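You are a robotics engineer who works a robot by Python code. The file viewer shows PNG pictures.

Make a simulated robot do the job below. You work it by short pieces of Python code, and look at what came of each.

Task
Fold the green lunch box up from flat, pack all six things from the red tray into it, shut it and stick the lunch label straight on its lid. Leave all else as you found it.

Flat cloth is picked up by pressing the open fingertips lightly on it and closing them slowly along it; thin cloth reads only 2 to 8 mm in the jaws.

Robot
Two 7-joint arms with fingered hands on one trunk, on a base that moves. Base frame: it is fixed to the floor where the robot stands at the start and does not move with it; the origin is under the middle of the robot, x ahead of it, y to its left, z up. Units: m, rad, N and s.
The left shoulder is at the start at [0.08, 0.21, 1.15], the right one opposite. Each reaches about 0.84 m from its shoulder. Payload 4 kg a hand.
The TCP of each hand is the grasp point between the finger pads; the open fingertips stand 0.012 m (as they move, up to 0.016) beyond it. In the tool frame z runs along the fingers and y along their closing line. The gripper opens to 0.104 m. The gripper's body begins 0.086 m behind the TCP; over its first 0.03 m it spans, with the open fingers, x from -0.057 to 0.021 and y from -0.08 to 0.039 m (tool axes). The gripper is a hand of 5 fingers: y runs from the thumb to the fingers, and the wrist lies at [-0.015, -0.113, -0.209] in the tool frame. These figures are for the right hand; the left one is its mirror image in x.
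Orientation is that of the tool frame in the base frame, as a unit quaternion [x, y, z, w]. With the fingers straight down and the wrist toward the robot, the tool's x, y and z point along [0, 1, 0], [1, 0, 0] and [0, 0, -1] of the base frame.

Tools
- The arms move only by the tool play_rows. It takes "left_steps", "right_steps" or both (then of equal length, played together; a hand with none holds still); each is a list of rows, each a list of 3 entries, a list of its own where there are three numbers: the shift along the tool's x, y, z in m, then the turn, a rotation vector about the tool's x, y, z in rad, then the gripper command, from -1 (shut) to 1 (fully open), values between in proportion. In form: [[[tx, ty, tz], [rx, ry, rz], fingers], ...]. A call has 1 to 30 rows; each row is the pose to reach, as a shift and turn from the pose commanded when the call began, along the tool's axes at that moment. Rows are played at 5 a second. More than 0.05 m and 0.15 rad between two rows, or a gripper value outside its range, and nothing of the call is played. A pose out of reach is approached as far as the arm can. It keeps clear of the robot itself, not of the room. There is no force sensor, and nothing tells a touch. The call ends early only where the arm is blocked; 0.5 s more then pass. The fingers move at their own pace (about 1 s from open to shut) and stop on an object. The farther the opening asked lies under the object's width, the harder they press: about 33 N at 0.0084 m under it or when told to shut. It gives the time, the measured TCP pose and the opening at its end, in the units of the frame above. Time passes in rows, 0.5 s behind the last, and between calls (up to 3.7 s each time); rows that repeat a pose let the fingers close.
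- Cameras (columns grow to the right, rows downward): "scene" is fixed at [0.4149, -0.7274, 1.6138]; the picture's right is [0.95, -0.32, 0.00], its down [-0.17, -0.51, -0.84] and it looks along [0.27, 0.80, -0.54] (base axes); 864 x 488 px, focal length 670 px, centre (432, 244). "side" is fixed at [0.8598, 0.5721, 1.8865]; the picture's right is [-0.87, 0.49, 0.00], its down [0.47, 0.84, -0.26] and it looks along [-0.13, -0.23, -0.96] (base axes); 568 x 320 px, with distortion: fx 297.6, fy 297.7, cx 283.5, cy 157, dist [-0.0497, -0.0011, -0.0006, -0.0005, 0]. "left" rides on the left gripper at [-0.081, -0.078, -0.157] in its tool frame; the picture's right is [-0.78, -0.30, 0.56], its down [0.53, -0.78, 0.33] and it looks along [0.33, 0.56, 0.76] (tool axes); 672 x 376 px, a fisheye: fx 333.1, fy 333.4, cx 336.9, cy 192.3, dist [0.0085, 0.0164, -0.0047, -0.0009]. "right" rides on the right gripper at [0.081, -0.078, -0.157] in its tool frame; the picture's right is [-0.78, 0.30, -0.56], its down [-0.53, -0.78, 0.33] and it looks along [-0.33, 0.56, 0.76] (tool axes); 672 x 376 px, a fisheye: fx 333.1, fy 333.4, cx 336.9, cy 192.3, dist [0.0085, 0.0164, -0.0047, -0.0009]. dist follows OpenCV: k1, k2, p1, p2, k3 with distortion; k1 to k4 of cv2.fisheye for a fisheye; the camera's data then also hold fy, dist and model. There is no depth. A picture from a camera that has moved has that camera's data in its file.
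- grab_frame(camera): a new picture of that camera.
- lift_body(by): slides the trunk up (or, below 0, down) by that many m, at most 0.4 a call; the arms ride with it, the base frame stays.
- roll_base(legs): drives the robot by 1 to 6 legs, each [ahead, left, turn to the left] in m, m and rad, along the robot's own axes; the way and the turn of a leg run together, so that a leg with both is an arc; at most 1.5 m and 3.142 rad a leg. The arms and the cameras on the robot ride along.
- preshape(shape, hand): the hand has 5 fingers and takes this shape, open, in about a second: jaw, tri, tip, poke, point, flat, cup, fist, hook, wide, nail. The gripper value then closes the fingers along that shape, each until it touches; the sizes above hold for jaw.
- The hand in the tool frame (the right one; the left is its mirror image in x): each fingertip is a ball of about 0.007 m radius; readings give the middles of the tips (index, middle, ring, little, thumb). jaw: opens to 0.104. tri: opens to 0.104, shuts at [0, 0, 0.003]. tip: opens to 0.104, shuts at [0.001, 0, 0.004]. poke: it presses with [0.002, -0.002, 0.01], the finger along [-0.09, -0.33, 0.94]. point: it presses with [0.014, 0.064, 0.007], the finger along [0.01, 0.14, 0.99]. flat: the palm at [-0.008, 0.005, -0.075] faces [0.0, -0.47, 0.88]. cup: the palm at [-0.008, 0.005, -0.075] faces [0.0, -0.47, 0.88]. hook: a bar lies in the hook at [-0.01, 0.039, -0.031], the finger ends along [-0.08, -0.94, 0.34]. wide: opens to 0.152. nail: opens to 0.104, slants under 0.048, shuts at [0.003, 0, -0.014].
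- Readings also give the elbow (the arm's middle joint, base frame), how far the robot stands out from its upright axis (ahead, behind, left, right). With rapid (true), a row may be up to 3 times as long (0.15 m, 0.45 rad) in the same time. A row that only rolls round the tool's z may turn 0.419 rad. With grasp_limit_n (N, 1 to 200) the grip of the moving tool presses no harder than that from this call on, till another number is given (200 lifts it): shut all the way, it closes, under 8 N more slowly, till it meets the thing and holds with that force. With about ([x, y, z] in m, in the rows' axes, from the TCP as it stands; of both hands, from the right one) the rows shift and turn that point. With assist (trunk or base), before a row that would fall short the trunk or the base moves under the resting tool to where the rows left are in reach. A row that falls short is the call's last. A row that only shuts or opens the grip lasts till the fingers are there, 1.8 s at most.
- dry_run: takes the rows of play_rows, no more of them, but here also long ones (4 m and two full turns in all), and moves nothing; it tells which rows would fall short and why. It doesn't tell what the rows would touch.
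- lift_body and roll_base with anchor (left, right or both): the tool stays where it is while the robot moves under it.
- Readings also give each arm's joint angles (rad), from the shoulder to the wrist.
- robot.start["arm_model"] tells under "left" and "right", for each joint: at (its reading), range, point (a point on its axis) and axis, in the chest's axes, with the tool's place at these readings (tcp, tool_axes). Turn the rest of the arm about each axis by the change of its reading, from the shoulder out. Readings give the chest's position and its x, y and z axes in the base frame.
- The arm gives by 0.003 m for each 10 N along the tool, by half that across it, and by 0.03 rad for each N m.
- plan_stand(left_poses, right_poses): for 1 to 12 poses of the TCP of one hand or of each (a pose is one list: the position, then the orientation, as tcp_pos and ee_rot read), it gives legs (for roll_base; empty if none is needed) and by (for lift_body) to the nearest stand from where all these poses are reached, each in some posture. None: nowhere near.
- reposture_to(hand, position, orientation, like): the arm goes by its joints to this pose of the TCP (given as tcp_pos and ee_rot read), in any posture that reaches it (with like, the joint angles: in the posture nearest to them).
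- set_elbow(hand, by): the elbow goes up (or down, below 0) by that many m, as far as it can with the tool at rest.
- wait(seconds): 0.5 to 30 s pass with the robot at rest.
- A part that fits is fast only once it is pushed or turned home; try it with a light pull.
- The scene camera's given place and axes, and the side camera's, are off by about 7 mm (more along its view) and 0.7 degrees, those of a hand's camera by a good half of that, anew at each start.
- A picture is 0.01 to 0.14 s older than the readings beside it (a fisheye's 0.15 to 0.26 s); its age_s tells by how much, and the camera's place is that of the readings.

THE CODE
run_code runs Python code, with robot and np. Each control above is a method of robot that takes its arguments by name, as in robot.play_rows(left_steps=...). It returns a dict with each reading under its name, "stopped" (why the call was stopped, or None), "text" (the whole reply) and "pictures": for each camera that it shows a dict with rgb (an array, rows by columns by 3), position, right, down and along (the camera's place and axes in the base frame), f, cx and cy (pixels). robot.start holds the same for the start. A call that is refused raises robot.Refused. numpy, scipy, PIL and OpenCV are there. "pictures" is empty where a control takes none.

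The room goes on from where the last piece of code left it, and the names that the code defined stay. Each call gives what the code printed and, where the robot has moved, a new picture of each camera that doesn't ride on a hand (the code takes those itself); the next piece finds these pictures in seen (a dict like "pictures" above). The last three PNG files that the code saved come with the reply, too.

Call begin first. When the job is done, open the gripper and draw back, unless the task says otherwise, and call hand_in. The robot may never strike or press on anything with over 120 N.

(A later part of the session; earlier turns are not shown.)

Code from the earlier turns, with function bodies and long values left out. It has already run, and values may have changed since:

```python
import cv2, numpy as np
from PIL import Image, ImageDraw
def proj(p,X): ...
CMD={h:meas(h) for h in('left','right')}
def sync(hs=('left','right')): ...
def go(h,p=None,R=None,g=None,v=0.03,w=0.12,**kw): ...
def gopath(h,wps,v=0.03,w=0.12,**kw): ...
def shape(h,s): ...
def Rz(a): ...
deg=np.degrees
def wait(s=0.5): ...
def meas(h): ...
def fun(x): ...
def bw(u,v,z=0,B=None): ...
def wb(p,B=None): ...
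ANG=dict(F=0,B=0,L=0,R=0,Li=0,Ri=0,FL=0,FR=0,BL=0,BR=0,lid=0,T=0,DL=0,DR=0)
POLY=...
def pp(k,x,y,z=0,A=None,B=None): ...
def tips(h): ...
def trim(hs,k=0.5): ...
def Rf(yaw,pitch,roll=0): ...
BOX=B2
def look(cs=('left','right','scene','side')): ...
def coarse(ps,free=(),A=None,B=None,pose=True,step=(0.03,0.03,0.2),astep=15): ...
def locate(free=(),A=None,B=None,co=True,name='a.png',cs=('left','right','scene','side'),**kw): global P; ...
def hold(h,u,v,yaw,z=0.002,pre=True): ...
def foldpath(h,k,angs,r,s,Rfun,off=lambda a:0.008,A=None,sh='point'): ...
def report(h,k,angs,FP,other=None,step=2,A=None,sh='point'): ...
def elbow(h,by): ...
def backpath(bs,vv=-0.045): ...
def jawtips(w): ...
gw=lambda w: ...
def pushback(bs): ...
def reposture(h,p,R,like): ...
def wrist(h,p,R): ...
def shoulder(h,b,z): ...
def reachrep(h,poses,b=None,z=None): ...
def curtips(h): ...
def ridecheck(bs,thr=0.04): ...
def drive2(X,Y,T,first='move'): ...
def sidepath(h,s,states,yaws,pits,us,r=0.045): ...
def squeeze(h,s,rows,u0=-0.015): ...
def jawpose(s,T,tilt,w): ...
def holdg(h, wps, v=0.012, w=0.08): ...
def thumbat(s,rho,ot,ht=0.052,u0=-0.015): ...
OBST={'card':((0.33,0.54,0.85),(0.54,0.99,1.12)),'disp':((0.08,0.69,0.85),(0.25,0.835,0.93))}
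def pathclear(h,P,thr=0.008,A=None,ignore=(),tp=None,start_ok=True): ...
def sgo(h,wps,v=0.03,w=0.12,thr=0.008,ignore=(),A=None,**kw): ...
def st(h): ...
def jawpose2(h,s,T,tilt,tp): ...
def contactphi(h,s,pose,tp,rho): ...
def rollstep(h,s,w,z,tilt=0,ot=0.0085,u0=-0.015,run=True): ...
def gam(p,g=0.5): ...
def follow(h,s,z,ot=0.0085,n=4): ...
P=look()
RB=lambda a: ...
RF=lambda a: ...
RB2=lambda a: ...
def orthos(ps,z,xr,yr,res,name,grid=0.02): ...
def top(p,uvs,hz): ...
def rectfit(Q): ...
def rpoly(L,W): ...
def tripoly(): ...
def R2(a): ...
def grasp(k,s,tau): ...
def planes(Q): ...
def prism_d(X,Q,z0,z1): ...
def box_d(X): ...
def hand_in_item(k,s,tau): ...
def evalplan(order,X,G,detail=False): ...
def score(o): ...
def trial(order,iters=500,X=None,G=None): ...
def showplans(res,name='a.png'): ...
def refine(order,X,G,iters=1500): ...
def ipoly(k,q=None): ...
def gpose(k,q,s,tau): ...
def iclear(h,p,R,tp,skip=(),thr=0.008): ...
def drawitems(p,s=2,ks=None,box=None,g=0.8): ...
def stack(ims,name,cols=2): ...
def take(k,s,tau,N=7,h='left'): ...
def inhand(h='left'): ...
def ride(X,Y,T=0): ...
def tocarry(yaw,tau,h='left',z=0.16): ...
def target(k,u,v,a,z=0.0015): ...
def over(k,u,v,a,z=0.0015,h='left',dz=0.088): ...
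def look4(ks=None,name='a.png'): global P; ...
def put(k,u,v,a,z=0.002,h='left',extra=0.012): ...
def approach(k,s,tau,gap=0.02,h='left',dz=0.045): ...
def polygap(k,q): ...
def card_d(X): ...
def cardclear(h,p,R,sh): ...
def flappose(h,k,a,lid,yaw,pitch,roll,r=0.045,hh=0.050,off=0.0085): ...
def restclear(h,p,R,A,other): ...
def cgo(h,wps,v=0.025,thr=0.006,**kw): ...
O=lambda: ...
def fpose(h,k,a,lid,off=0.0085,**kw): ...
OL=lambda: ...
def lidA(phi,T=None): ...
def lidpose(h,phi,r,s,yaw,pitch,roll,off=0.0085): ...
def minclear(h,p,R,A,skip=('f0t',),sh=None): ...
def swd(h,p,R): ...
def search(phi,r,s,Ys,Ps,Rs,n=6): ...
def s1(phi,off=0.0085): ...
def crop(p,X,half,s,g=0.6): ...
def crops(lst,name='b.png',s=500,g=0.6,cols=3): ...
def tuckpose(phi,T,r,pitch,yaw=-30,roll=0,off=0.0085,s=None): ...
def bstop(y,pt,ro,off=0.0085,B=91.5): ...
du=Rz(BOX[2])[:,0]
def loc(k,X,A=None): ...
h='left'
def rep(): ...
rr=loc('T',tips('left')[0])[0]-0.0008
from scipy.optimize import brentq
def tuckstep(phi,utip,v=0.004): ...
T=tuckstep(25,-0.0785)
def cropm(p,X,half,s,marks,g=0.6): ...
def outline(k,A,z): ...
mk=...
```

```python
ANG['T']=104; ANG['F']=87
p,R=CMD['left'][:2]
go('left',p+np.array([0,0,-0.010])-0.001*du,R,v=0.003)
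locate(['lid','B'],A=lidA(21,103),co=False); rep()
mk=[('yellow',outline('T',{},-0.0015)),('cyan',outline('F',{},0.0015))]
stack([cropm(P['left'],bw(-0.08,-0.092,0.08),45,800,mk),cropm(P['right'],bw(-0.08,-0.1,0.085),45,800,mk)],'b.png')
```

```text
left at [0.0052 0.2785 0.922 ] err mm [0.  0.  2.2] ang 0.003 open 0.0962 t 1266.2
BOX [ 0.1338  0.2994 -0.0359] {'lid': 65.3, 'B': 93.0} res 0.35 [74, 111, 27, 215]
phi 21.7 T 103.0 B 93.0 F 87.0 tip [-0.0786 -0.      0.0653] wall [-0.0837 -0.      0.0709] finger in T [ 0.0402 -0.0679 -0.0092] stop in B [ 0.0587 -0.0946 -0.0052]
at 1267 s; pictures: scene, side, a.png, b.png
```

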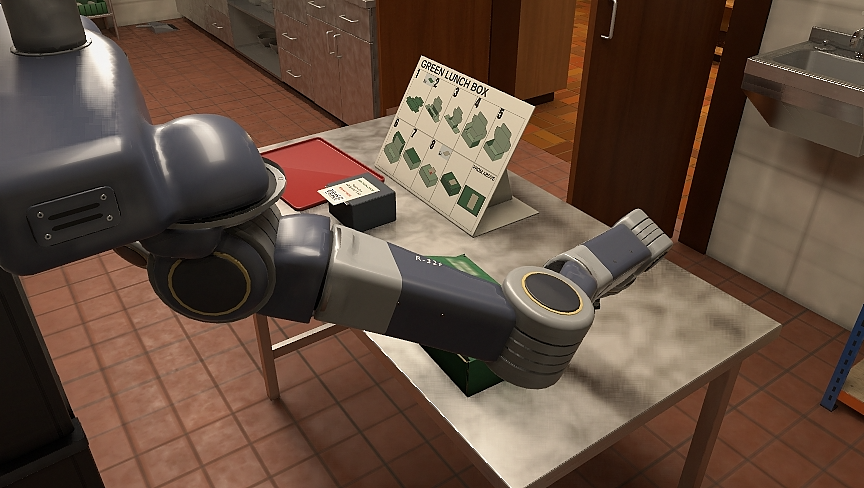

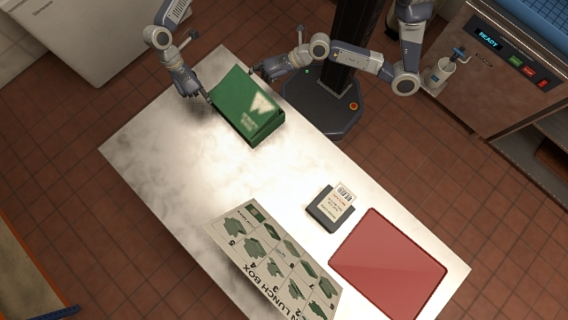

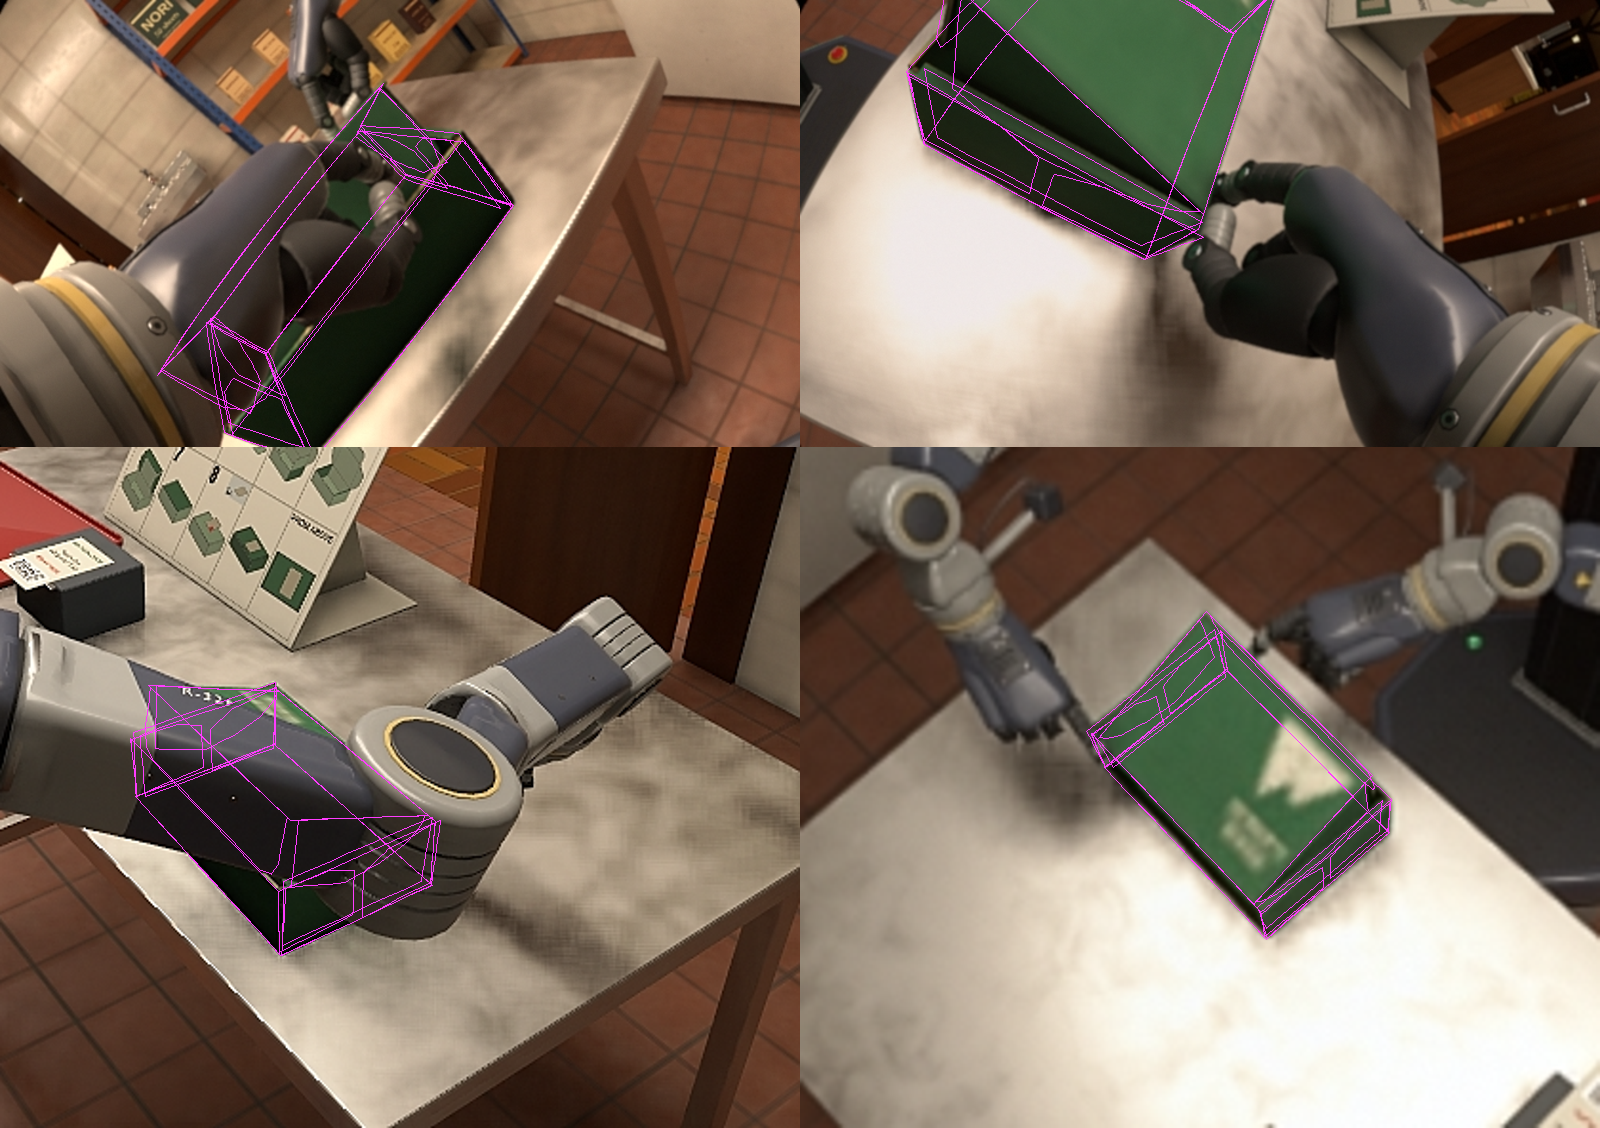

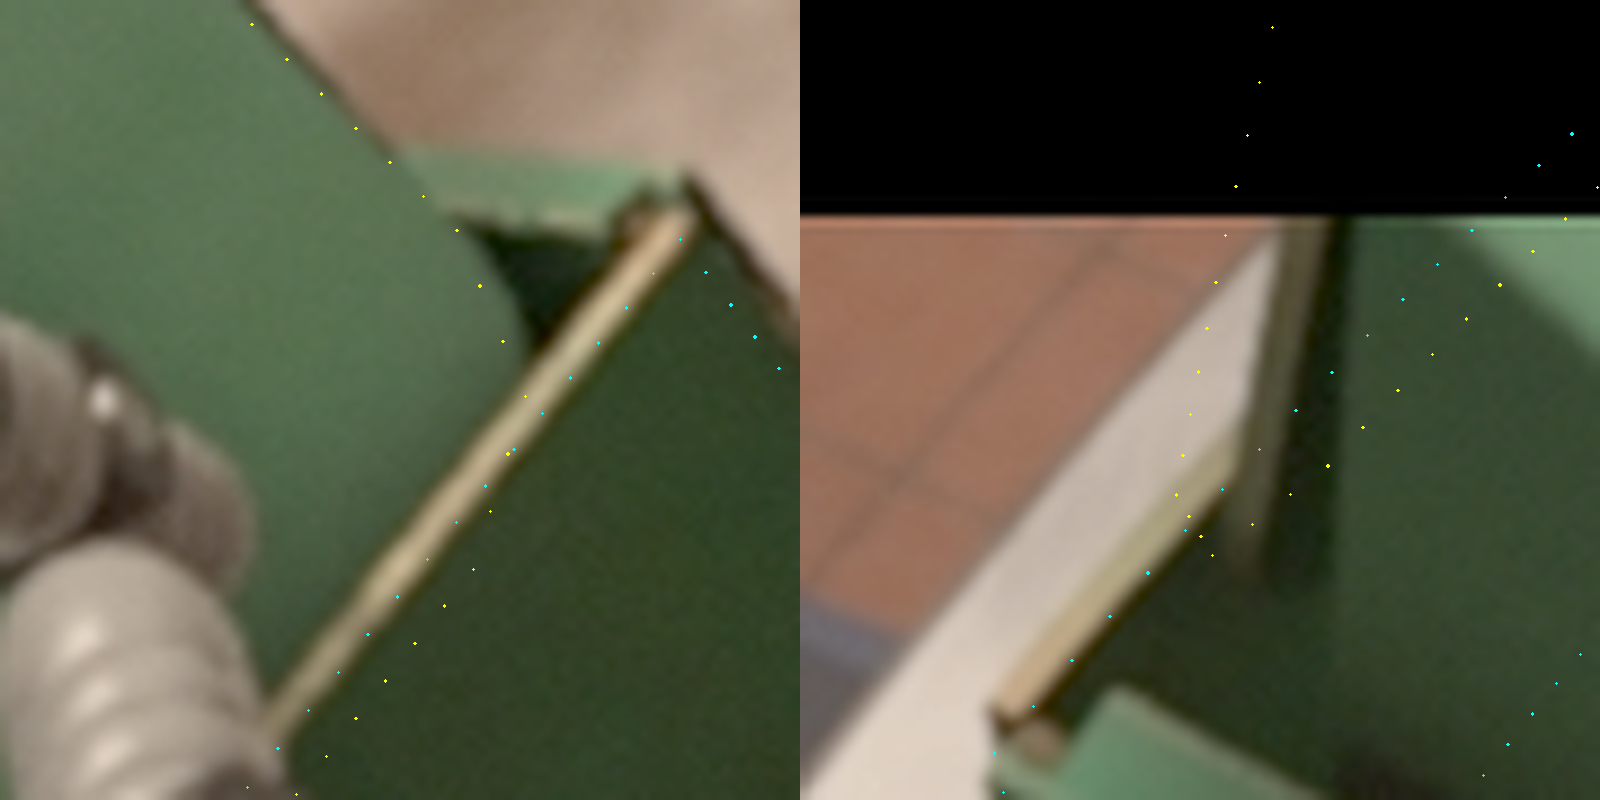

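```python
p,R=CMD['left'][:2]
go('left',p+np.array([0,0,-0.009])-0.002*du,R,v=0.003)
locate(['lid','B'],A=lidA(19,102),co=False,name=None); rep()
p,R=CMD['left'][:2]
go('left',p-0.005*du,R,v=0.002)
locate(['lid','B'],A=lidA(19,99),co=False,name=None); rep()
p,R=CMD['left'][:2]
go('left',p-0.012*du+[0,0,0.002],R,v=0.004)
locate(['lid','B','F'],A=lidA(19,98),co=False); rep()
```

```text
left at [0.0033 0.2787 0.9105] err mm [ 0.1  0.  -0.3] ang 0.003 open 0.096 t 1267.9
BOX [ 0.1327  0.2994 -0.0369] {'lid': 70.7, 'B': 91.8} res 0.28 [69, 113, 28, 218]
phi 17.5 T 102.0 B 91.8 F 87.0 tip [-0.0773  0.      0.0542] wall [-0.0837  0.      0.0709] finger in T [ 0.0412 -0.0676 -0.0119] stop in B [ 0.0588 -0.0945 -0.0051]
left at [-0.001   0.2793  0.9113] err mm [0.8 0.4 0.5] ang 0.004 open 0.096 t 1269.4
BOX [ 0.1313  0.2996 -0.0454] {'lid': 69.7, 'B': 91.9} res 0.31 [73, 115, 27, 219]
phi 18.4 T 99.0 B 91.9 F 87.0 tip [-0.0811 -0.      0.057 ] wall [-0.0837  0.      0.0709] finger in T [ 0.042  -0.0687 -0.0094] stop in B [ 0.058  -0.0944 -0.0079]
left at [-0.0141  0.2799  0.9116] err mm [-0.3  0.3 -1.2] ang 0.006 open 0.096 t 1271.7
BOX [ 0.1316  0.2998 -0.045 ] {'lid': 69.8, 'B': 92.1, 'F': 87.3} res 0.29 [82, 114, 27, 221]
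phi 18.1 T 98.0 B 92.1 F 87.3 tip [-0.0823  0.      0.0565] wall [-0.0833 -0.      0.0709] finger in T [ 0.0436 -0.069  -0.0218] stop in B [ 0.0579 -0.0948 -0.0076]
at 1272 s; pictures: scene, side, a.png
```

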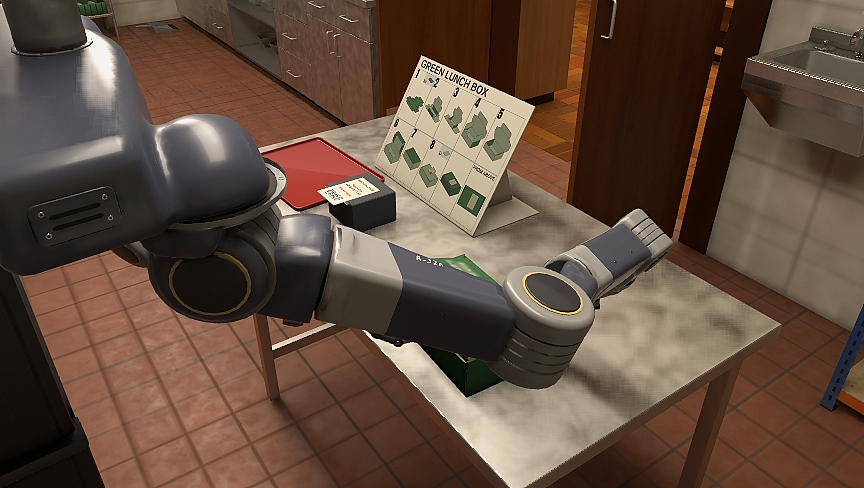

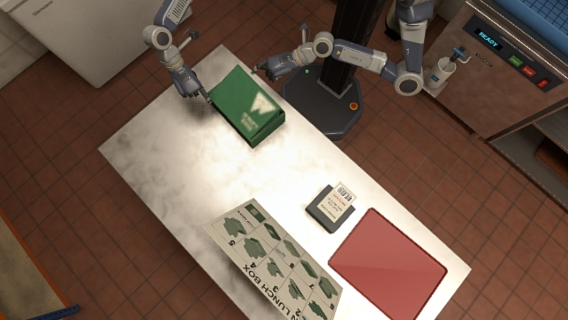

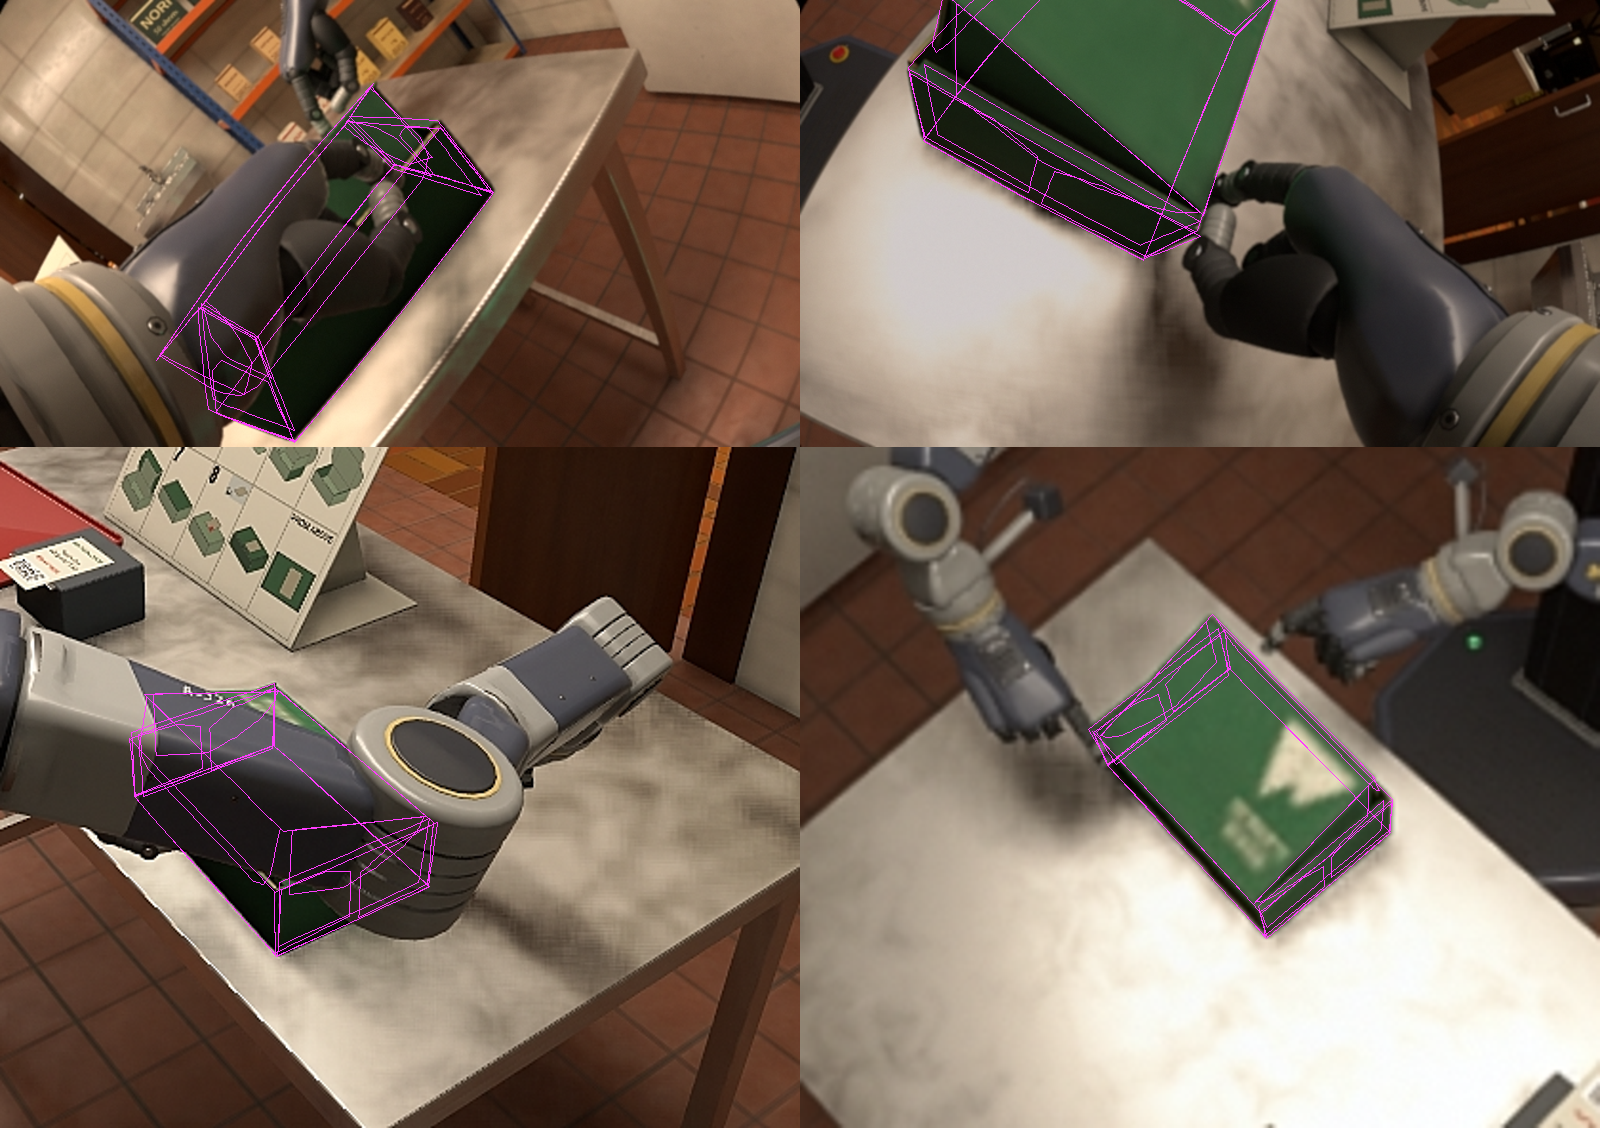

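```python
hd=deg(BOX[2]); du=Rz(BOX[2])[:,0]; dv=Rz(BOX[2])[:,1]
h='right'; p,R=CMD[h][:2]
cgo(h,[(p+0.012*du+[0,0,0.004],R,1),(p+0.02*du-0.04*dv+[0,0,0.06],R,1),(np.array([0.10,0.03,0.99]),Rf(60,35,0),1)],thr=0.004)
h='left'; p,R=CMD[h][:2]
def press(phi,r=0.140,s=-0.005,off=0.0085): return lidpose('left',phi,r,s,-30,55,0,off)
phi0=180-ANG['lid']-ANG['B']
p1,R1=press(phi0,off=0.022)
cgo(h,[(p-0.01*du+[0,0,0.03],R,1),(p1-0.03*du+[0,0,0.01],R1,1),(p1,R1,1)],thr=0.006); trim(h)
locate(['lid','B','F'],co=False,name=None); rep()
gopath(h,[(*press(phi),1) for phi in (18,13,8)],v=0.005)
locate(['lid','B','F'],A=lidA(8,94),co=False); rep(); print(loc('lid',tips('left')[0]))
```

```text
card 0.342
every row is in reach
right fingertips at the last pose, as now bent (base frame): [[0.793, -0.101, 1.018], [0.795, -0.192, 1.039], [0.808, -0.2, 1.042], [0.819, -0.205, 1.046], [0.779, -0.139, 1.028]]
right at [0.0995 0.0308 0.9913] err mm [-0.5  0.8  1.3] ang 0.004 open 0.096 t 1275.4
card 0.342
every row is in reach
left fingertips at the last pose, as now bent (base frame): [[0.704, 0.093, 0.989], [0.637, 0.138, 1.036], [0.638, 0.153, 1.042], [0.641, 0.165, 1.046], [0.669, 0.099, 1.011]]
left at [0.0368 0.3415 0.9831] err mm [-0.3 -1.2  2. ] ang 0.004 open 0.096 t 1277.5
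BOX [ 0.1323  0.299  -0.0463] {'lid': 70.2, 'B': 91.8, 'F': 86.4} res 0.37 [150, 271, 260, 238]
phi 17.9 T 98.0 B 91.8 F 86.4 tip [-0.0819 -0.      0.056 ] wall [-0.0844  0.      0.0709] finger in T [-0.0201 -0.0061  0.0191] stop in B [ 0.1686 -0.2128  0.0812]
left at [0.0285 0.3413 0.9451] err mm [ 1.7 -1.2  0.5] ang 0.003 open 0.0 t 1281.3
BOX [ 0.1321  0.2994 -0.0466] {'lid': 74.2, 'B': 95.2, 'F': 86.4} res 0.41 [144, 274, 235, 241]
phi 10.5 T 94.0 B 95.2 F 86.4 tip [-0.0873 -0.      0.0357] wall [-0.0844 -0.      0.0709] finger in T [-0.0032 -0.0064  0.0215] stop in B [ 0.1731 -0.2133  0.0709]
[ 0.1348 -0.0064 -0.0047]
at 1282 s; pictures: scene, side, a.png
```

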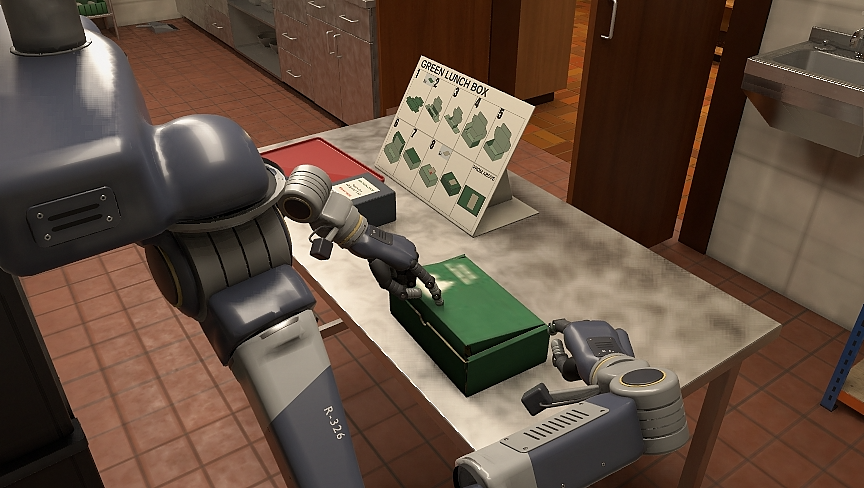

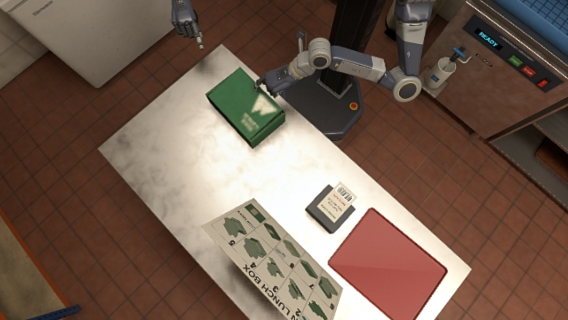

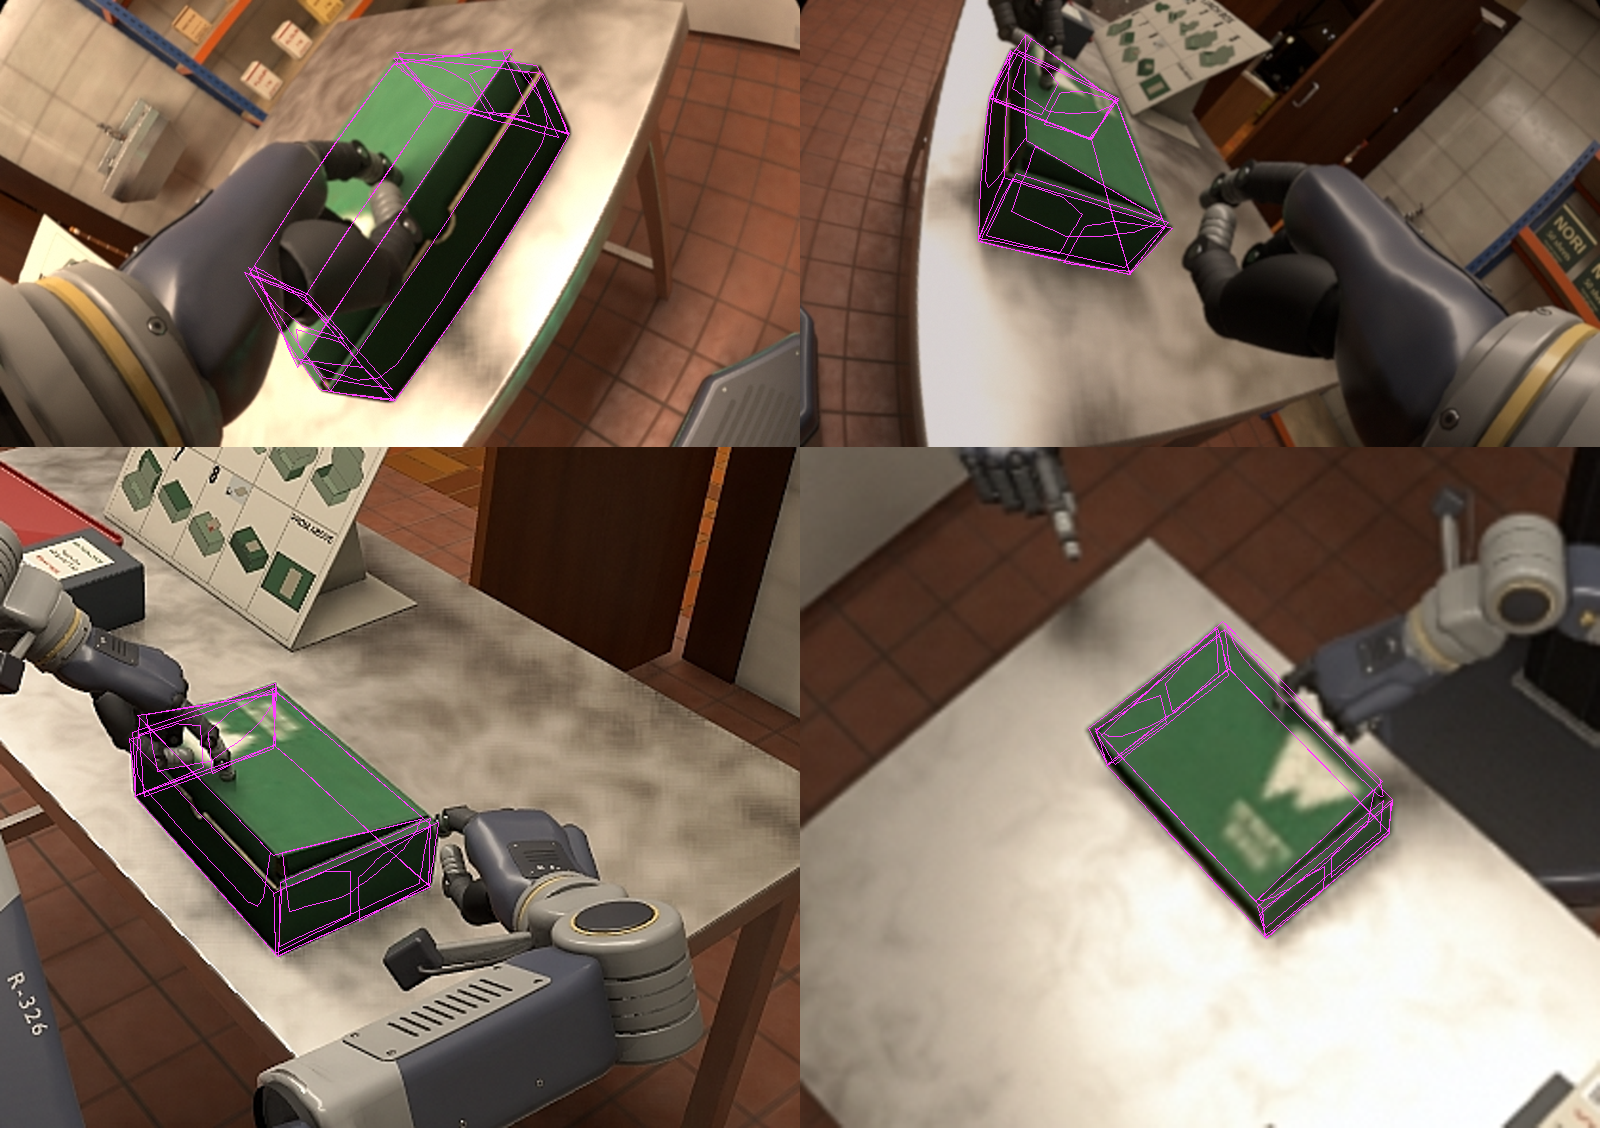

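```python
ANG['B']=91.5; ANG['lid']=180-91.5-9
print(wb(tips('left')[0]))
gopath(h,[(*press(phi),1) for phi in (5,2.5)],v=0.003)
locate(['lid','B','F'],A=lidA(2.5,94),co=False,name=None); rep(); print(loc('lid',tips('left')[0]),wb(tips('left')[0]))
ANG['B']=91.5
gopath(h,[(*press(phi),1) for phi in (0.5,)],v=0.002)
locate(['lid','B','F'],A=lidA(0.5,92),co=False); rep(); print(loc('lid',tips('left')[0]),wb(tips('left')[0]))
crops([(P['left'],bw(-0.07,-0.10,0.072),45),(P['right'],bw(-0.04,-0.10,0.072),50),(P['scene'],bw(-0.04,-0.1,0.072),45)])
```

```text
[-0.0582 -0.0064  0.101 ]
left at [0.0262 0.3427 0.9302] err mm [ 1.2 -0.3 -1.1] ang 0.004 open 0.0 t 1284.1
BOX [ 0.1322  0.2998 -0.0466] {'lid': 79.7, 'B': 95.7, 'F': 86.5} res 0.47 [141, 281, 256, 258]
phi 4.7 T 94.0 B 95.7 F 86.5 tip [-0.0834 -0.      0.0193] wall [-0.0844  0.      0.0709] finger in T [-0.003  -0.0052  0.022 ] stop in B [ 0.1737 -0.2136  0.0695]
[ 0.1343 -0.0052 -0.0045] [-0.0606 -0.0052  0.0871]
left at [0.0262 0.3431 0.9248] err mm [ 1.6 -0.3 -1.7] ang 0.005 open 0.0 t 1285.6
BOX [ 0.1321  0.2992 -0.0475] {'lid': 81.6, 'B': 96.5, 'F': 86.6} res 0.46 [169, 258, 259, 257]
phi 1.8 T 92.0 B 96.5 F 86.6 tip [-0.0839  0.      0.0116] wall [-0.0842 -0.      0.0709] finger in T [-0.0042 -0.0039  0.0233] stop in B [ 0.1746 -0.2131  0.0667]
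[ 0.1328 -0.0039 -0.005 ] [-0.0608 -0.0039  0.0808]
at 1286 s; pictures: scene, side, a.png, b.png
```

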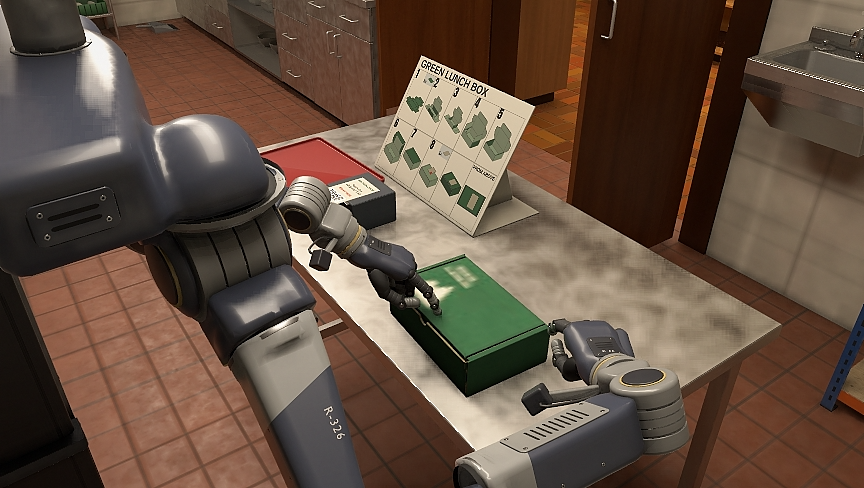

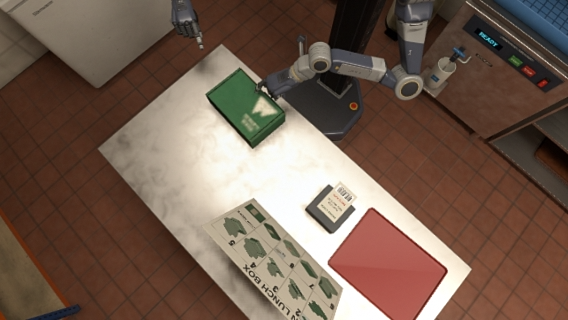

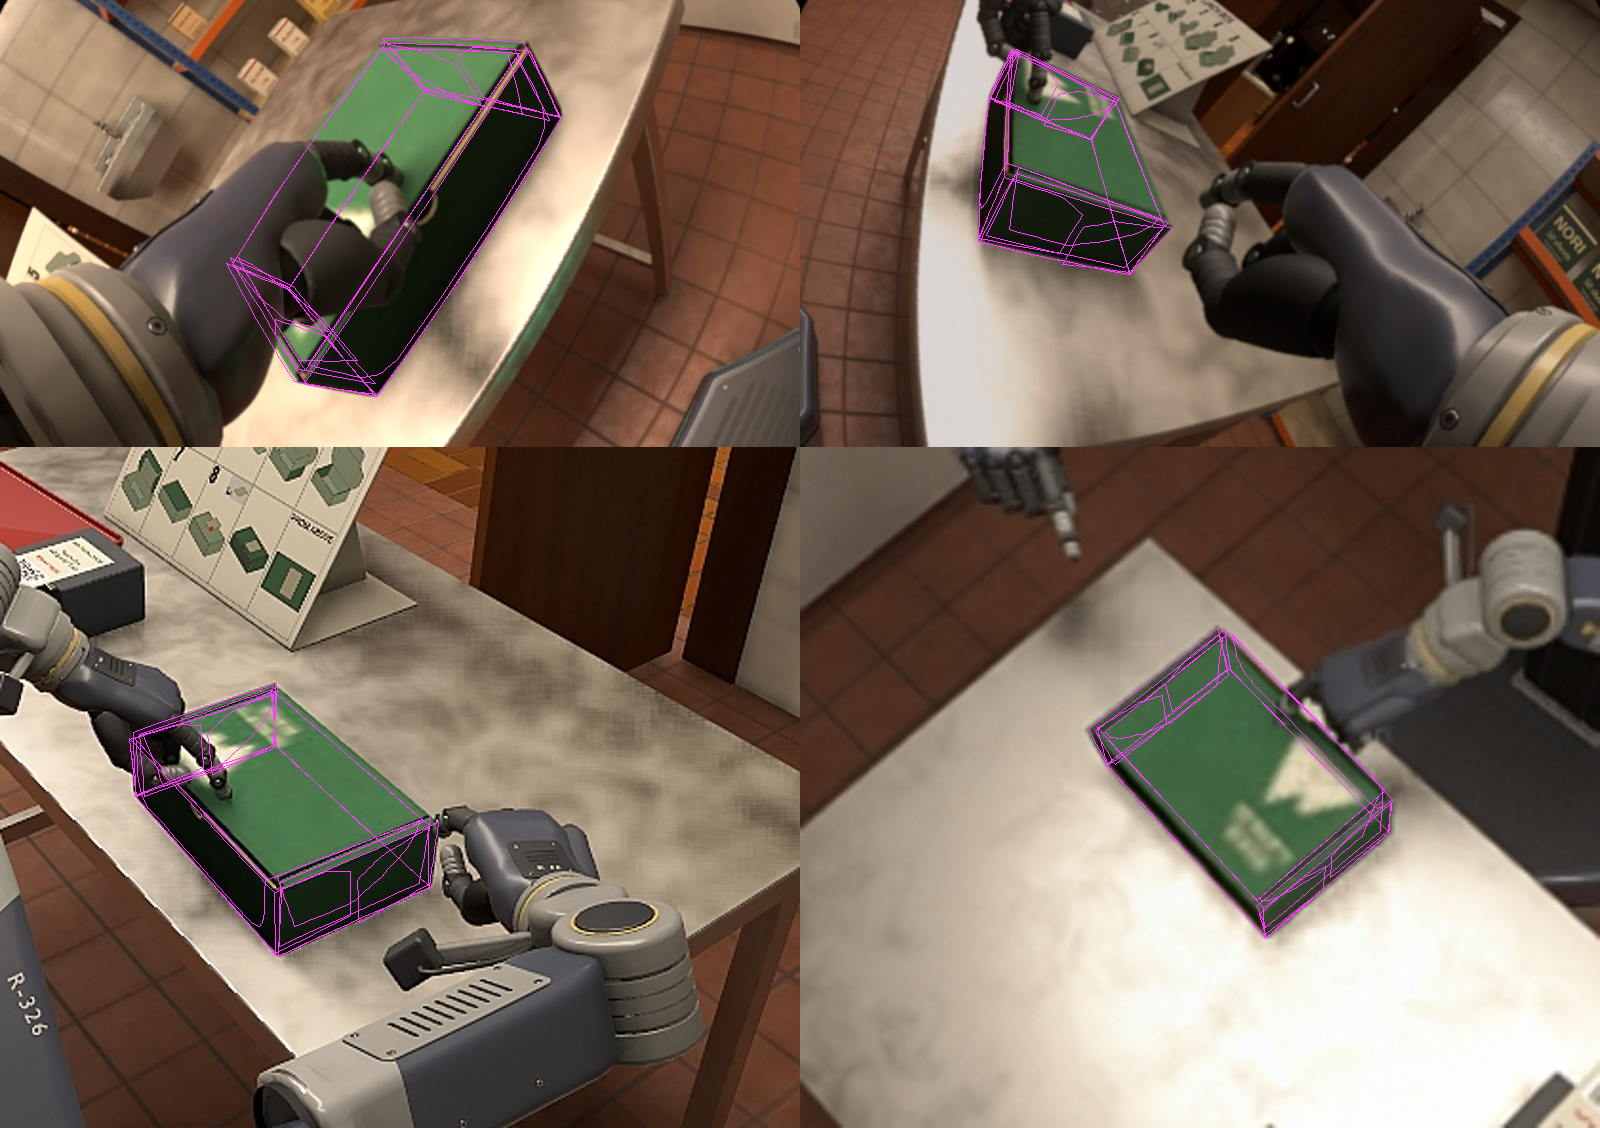

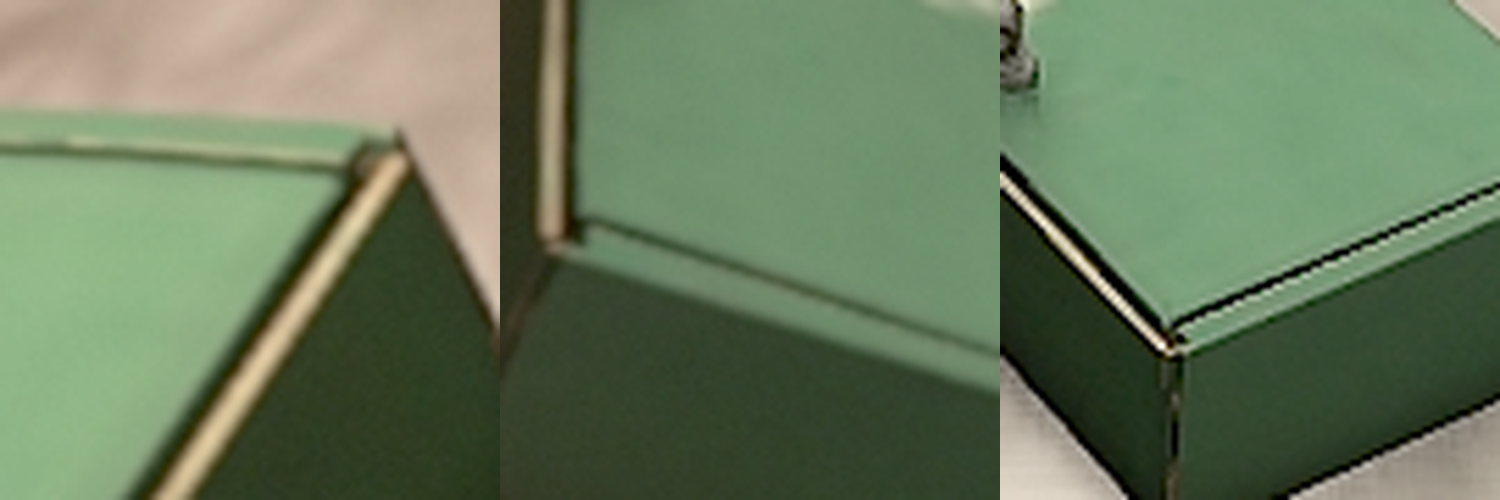

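```python
ANG.update({'B':91.5,'lid':88.5,'T':90})
p,R=CMD['left'][:2]
go('left',p+[0,0,-0.003],R,v=0.0015); wait(0.6)
print(wb(tips('left')[0])); P1=look()
p,R=CMD['left'][:2]
go('left',p+[0,0,0.015],R,v=0.003); wait(2.0); P2=look()
crops([(P1['left'],bw(-0.07,-0.10,0.072),45),(P1['right'],bw(-0.04,-0.10,0.072),50),(P1['scene'],bw(-0.04,-0.1,0.072),45),(P2['left'],bw(-0.07,-0.10,0.072),45),(P2['right'],bw(-0.04,-0.10,0.072),50),(P2['scene'],bw(-0.04,-0.1,0.072),45)])
```

```text
left at [0.0255 0.3427 0.9234] err mm [ 0.8 -0.7 -0.1] ang 0.005 open 0.0958 t 1286.6
[-0.0621 -0.0031  0.0787]
left at [0.0261 0.3442 0.9366] err mm [ 1.4  0.8 -1.9] ang 0.001 open 0.0001 t 1288.7
at 1291 s; pictures: scene, side, b.png
```

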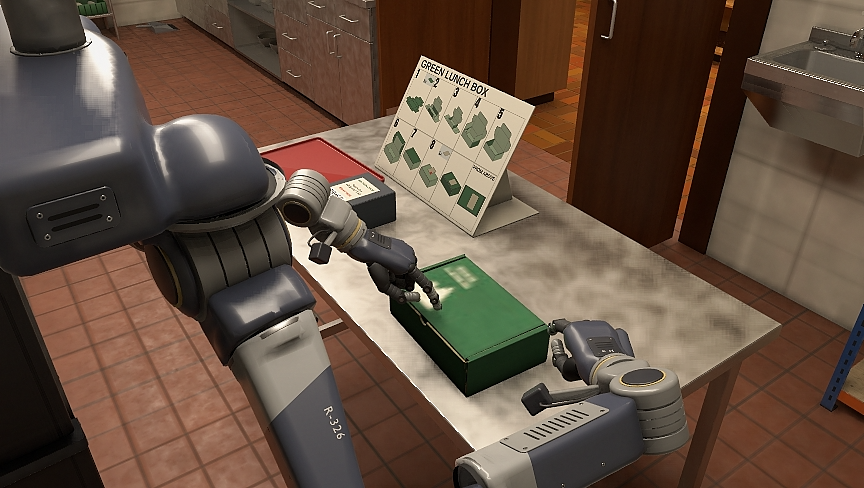

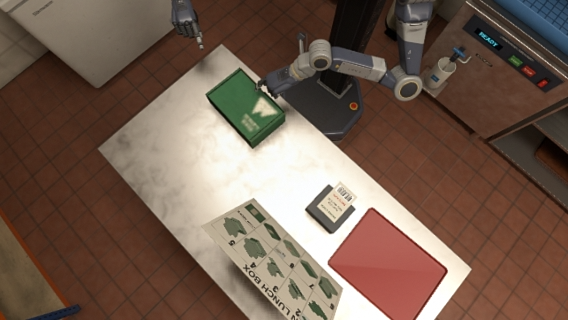

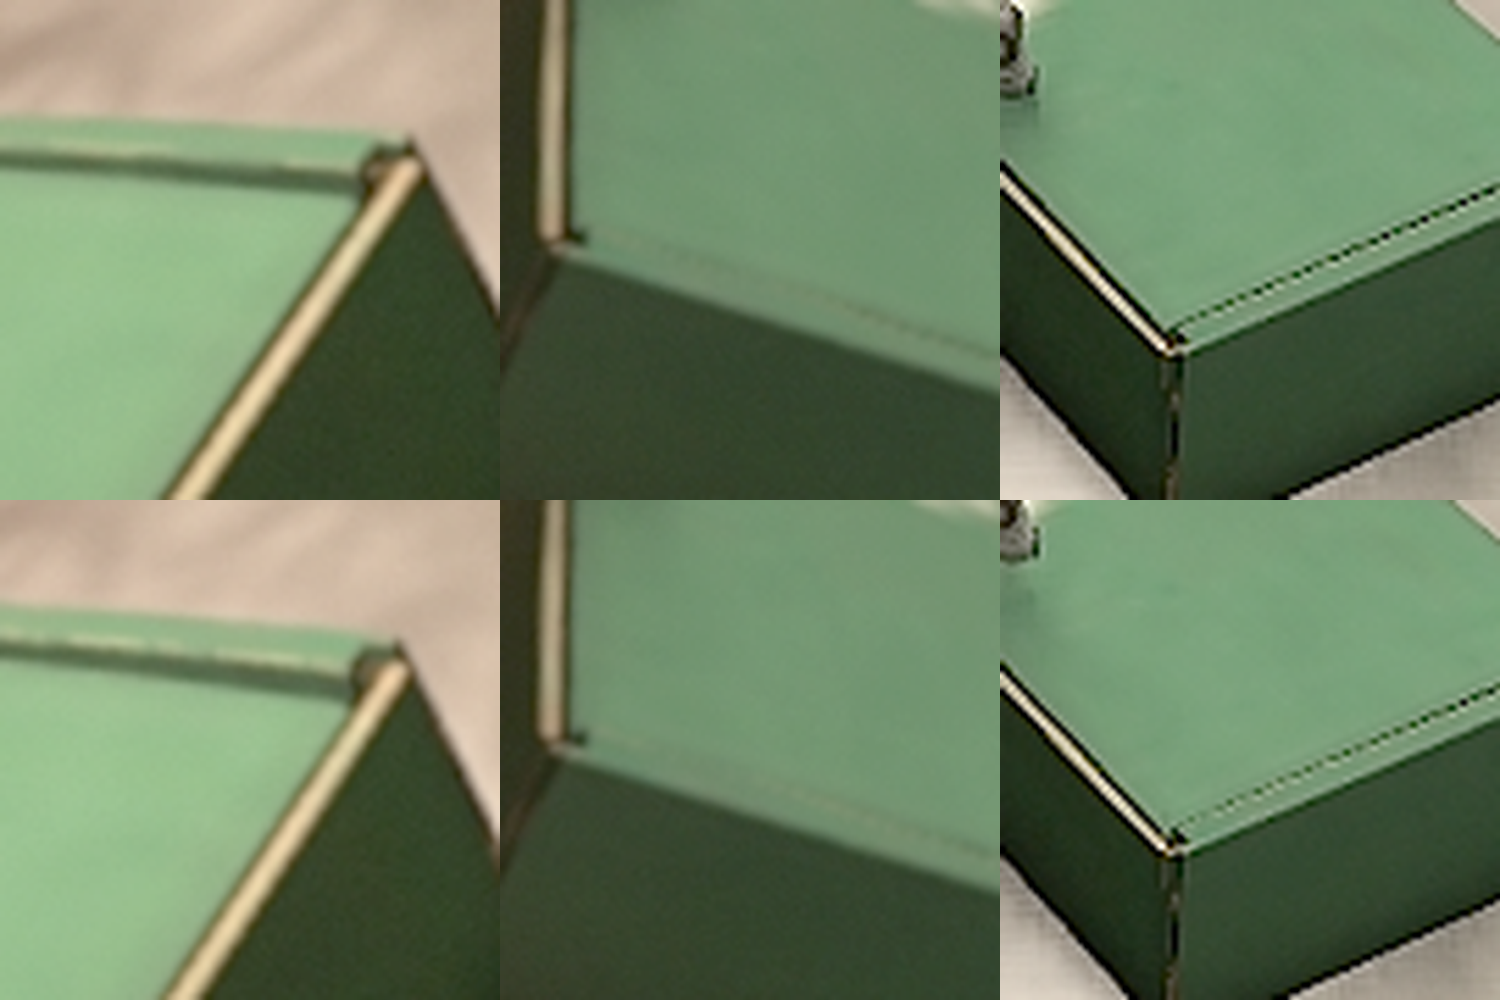

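```python
ANG.update({'B':91.5,'lid':89.2,'T':90,'F':87})
p,R=CMD['left'][:2]
cgo('left',[(p+[0,0,0.04],R,1),(np.array([0.04,0.46,1.08]),Rf(-10,55,0),1)])
p,R=CMD['right'][:2]
cgo('right',[(p+[-0.03,0,0.05],R,1),(np.array([0.03,0.06,1.08]),Rf(25,50,0),1)])
shape('left','jaw'); sync()
drive2(-0.43,0.56,0,'move')
for h in CMD: print(h,meas(h)[0])
P=look()
stack([Image.fromarray(P['left']['rgb']).resize((1008,564),Image.LANCZOS),Image.fromarray(P['right']['rgb']).resize((1008,564),Image.LANCZOS)],'a.png',cols=1)
print(OBST)
```

```text
card 0.322
every row is in reach
left fingertips at the last pose, as now bent (base frame): [[0.682, 0.231, 1.086], [0.604, 0.247, 1.134], [0.599, 0.262, 1.14], [0.597, 0.274, 1.144], [0.648, 0.224, 1.109]]
left at [0.0398 0.4601 1.0761] err mm [-0.2  0.1 -3.9] ang 0.007 open 0.0001 t 1293.0
card 0.521
every row is in reach
right fingertips at the last pose, as now bent (base frame): [[0.754, -0.098, 1.093], [0.709, -0.168, 1.136], [0.716, -0.182, 1.14], [0.723, -0.192, 1.144], [0.724, -0.118, 1.113]]
right at [0.0304 0.0618 1.0815] err mm [0.4 1.8 1.5] ang 0.007 open 0.096 t 1295.3
left jaw [[-0.0061, 0.0588, 0.0036], [0.0113, 0.0558, 0.0047], [0.0268, 0.0537, 0.0005], [0.0417, 0.0477, -0.0153], [-0.0001, -0.0563, 0.0023]] 0.0938
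ride: clear
base [-0.4285  0.5543  0.0135] None
left [0.0177 0.6854 1.0769]
right [-0.0182  0.2863  1.0831]
{'disp': ((0.04, 0.68, 0.85), (0.25, 0.84, 0.95))}
at 1301 s; pictures: scene, side, a.png
```

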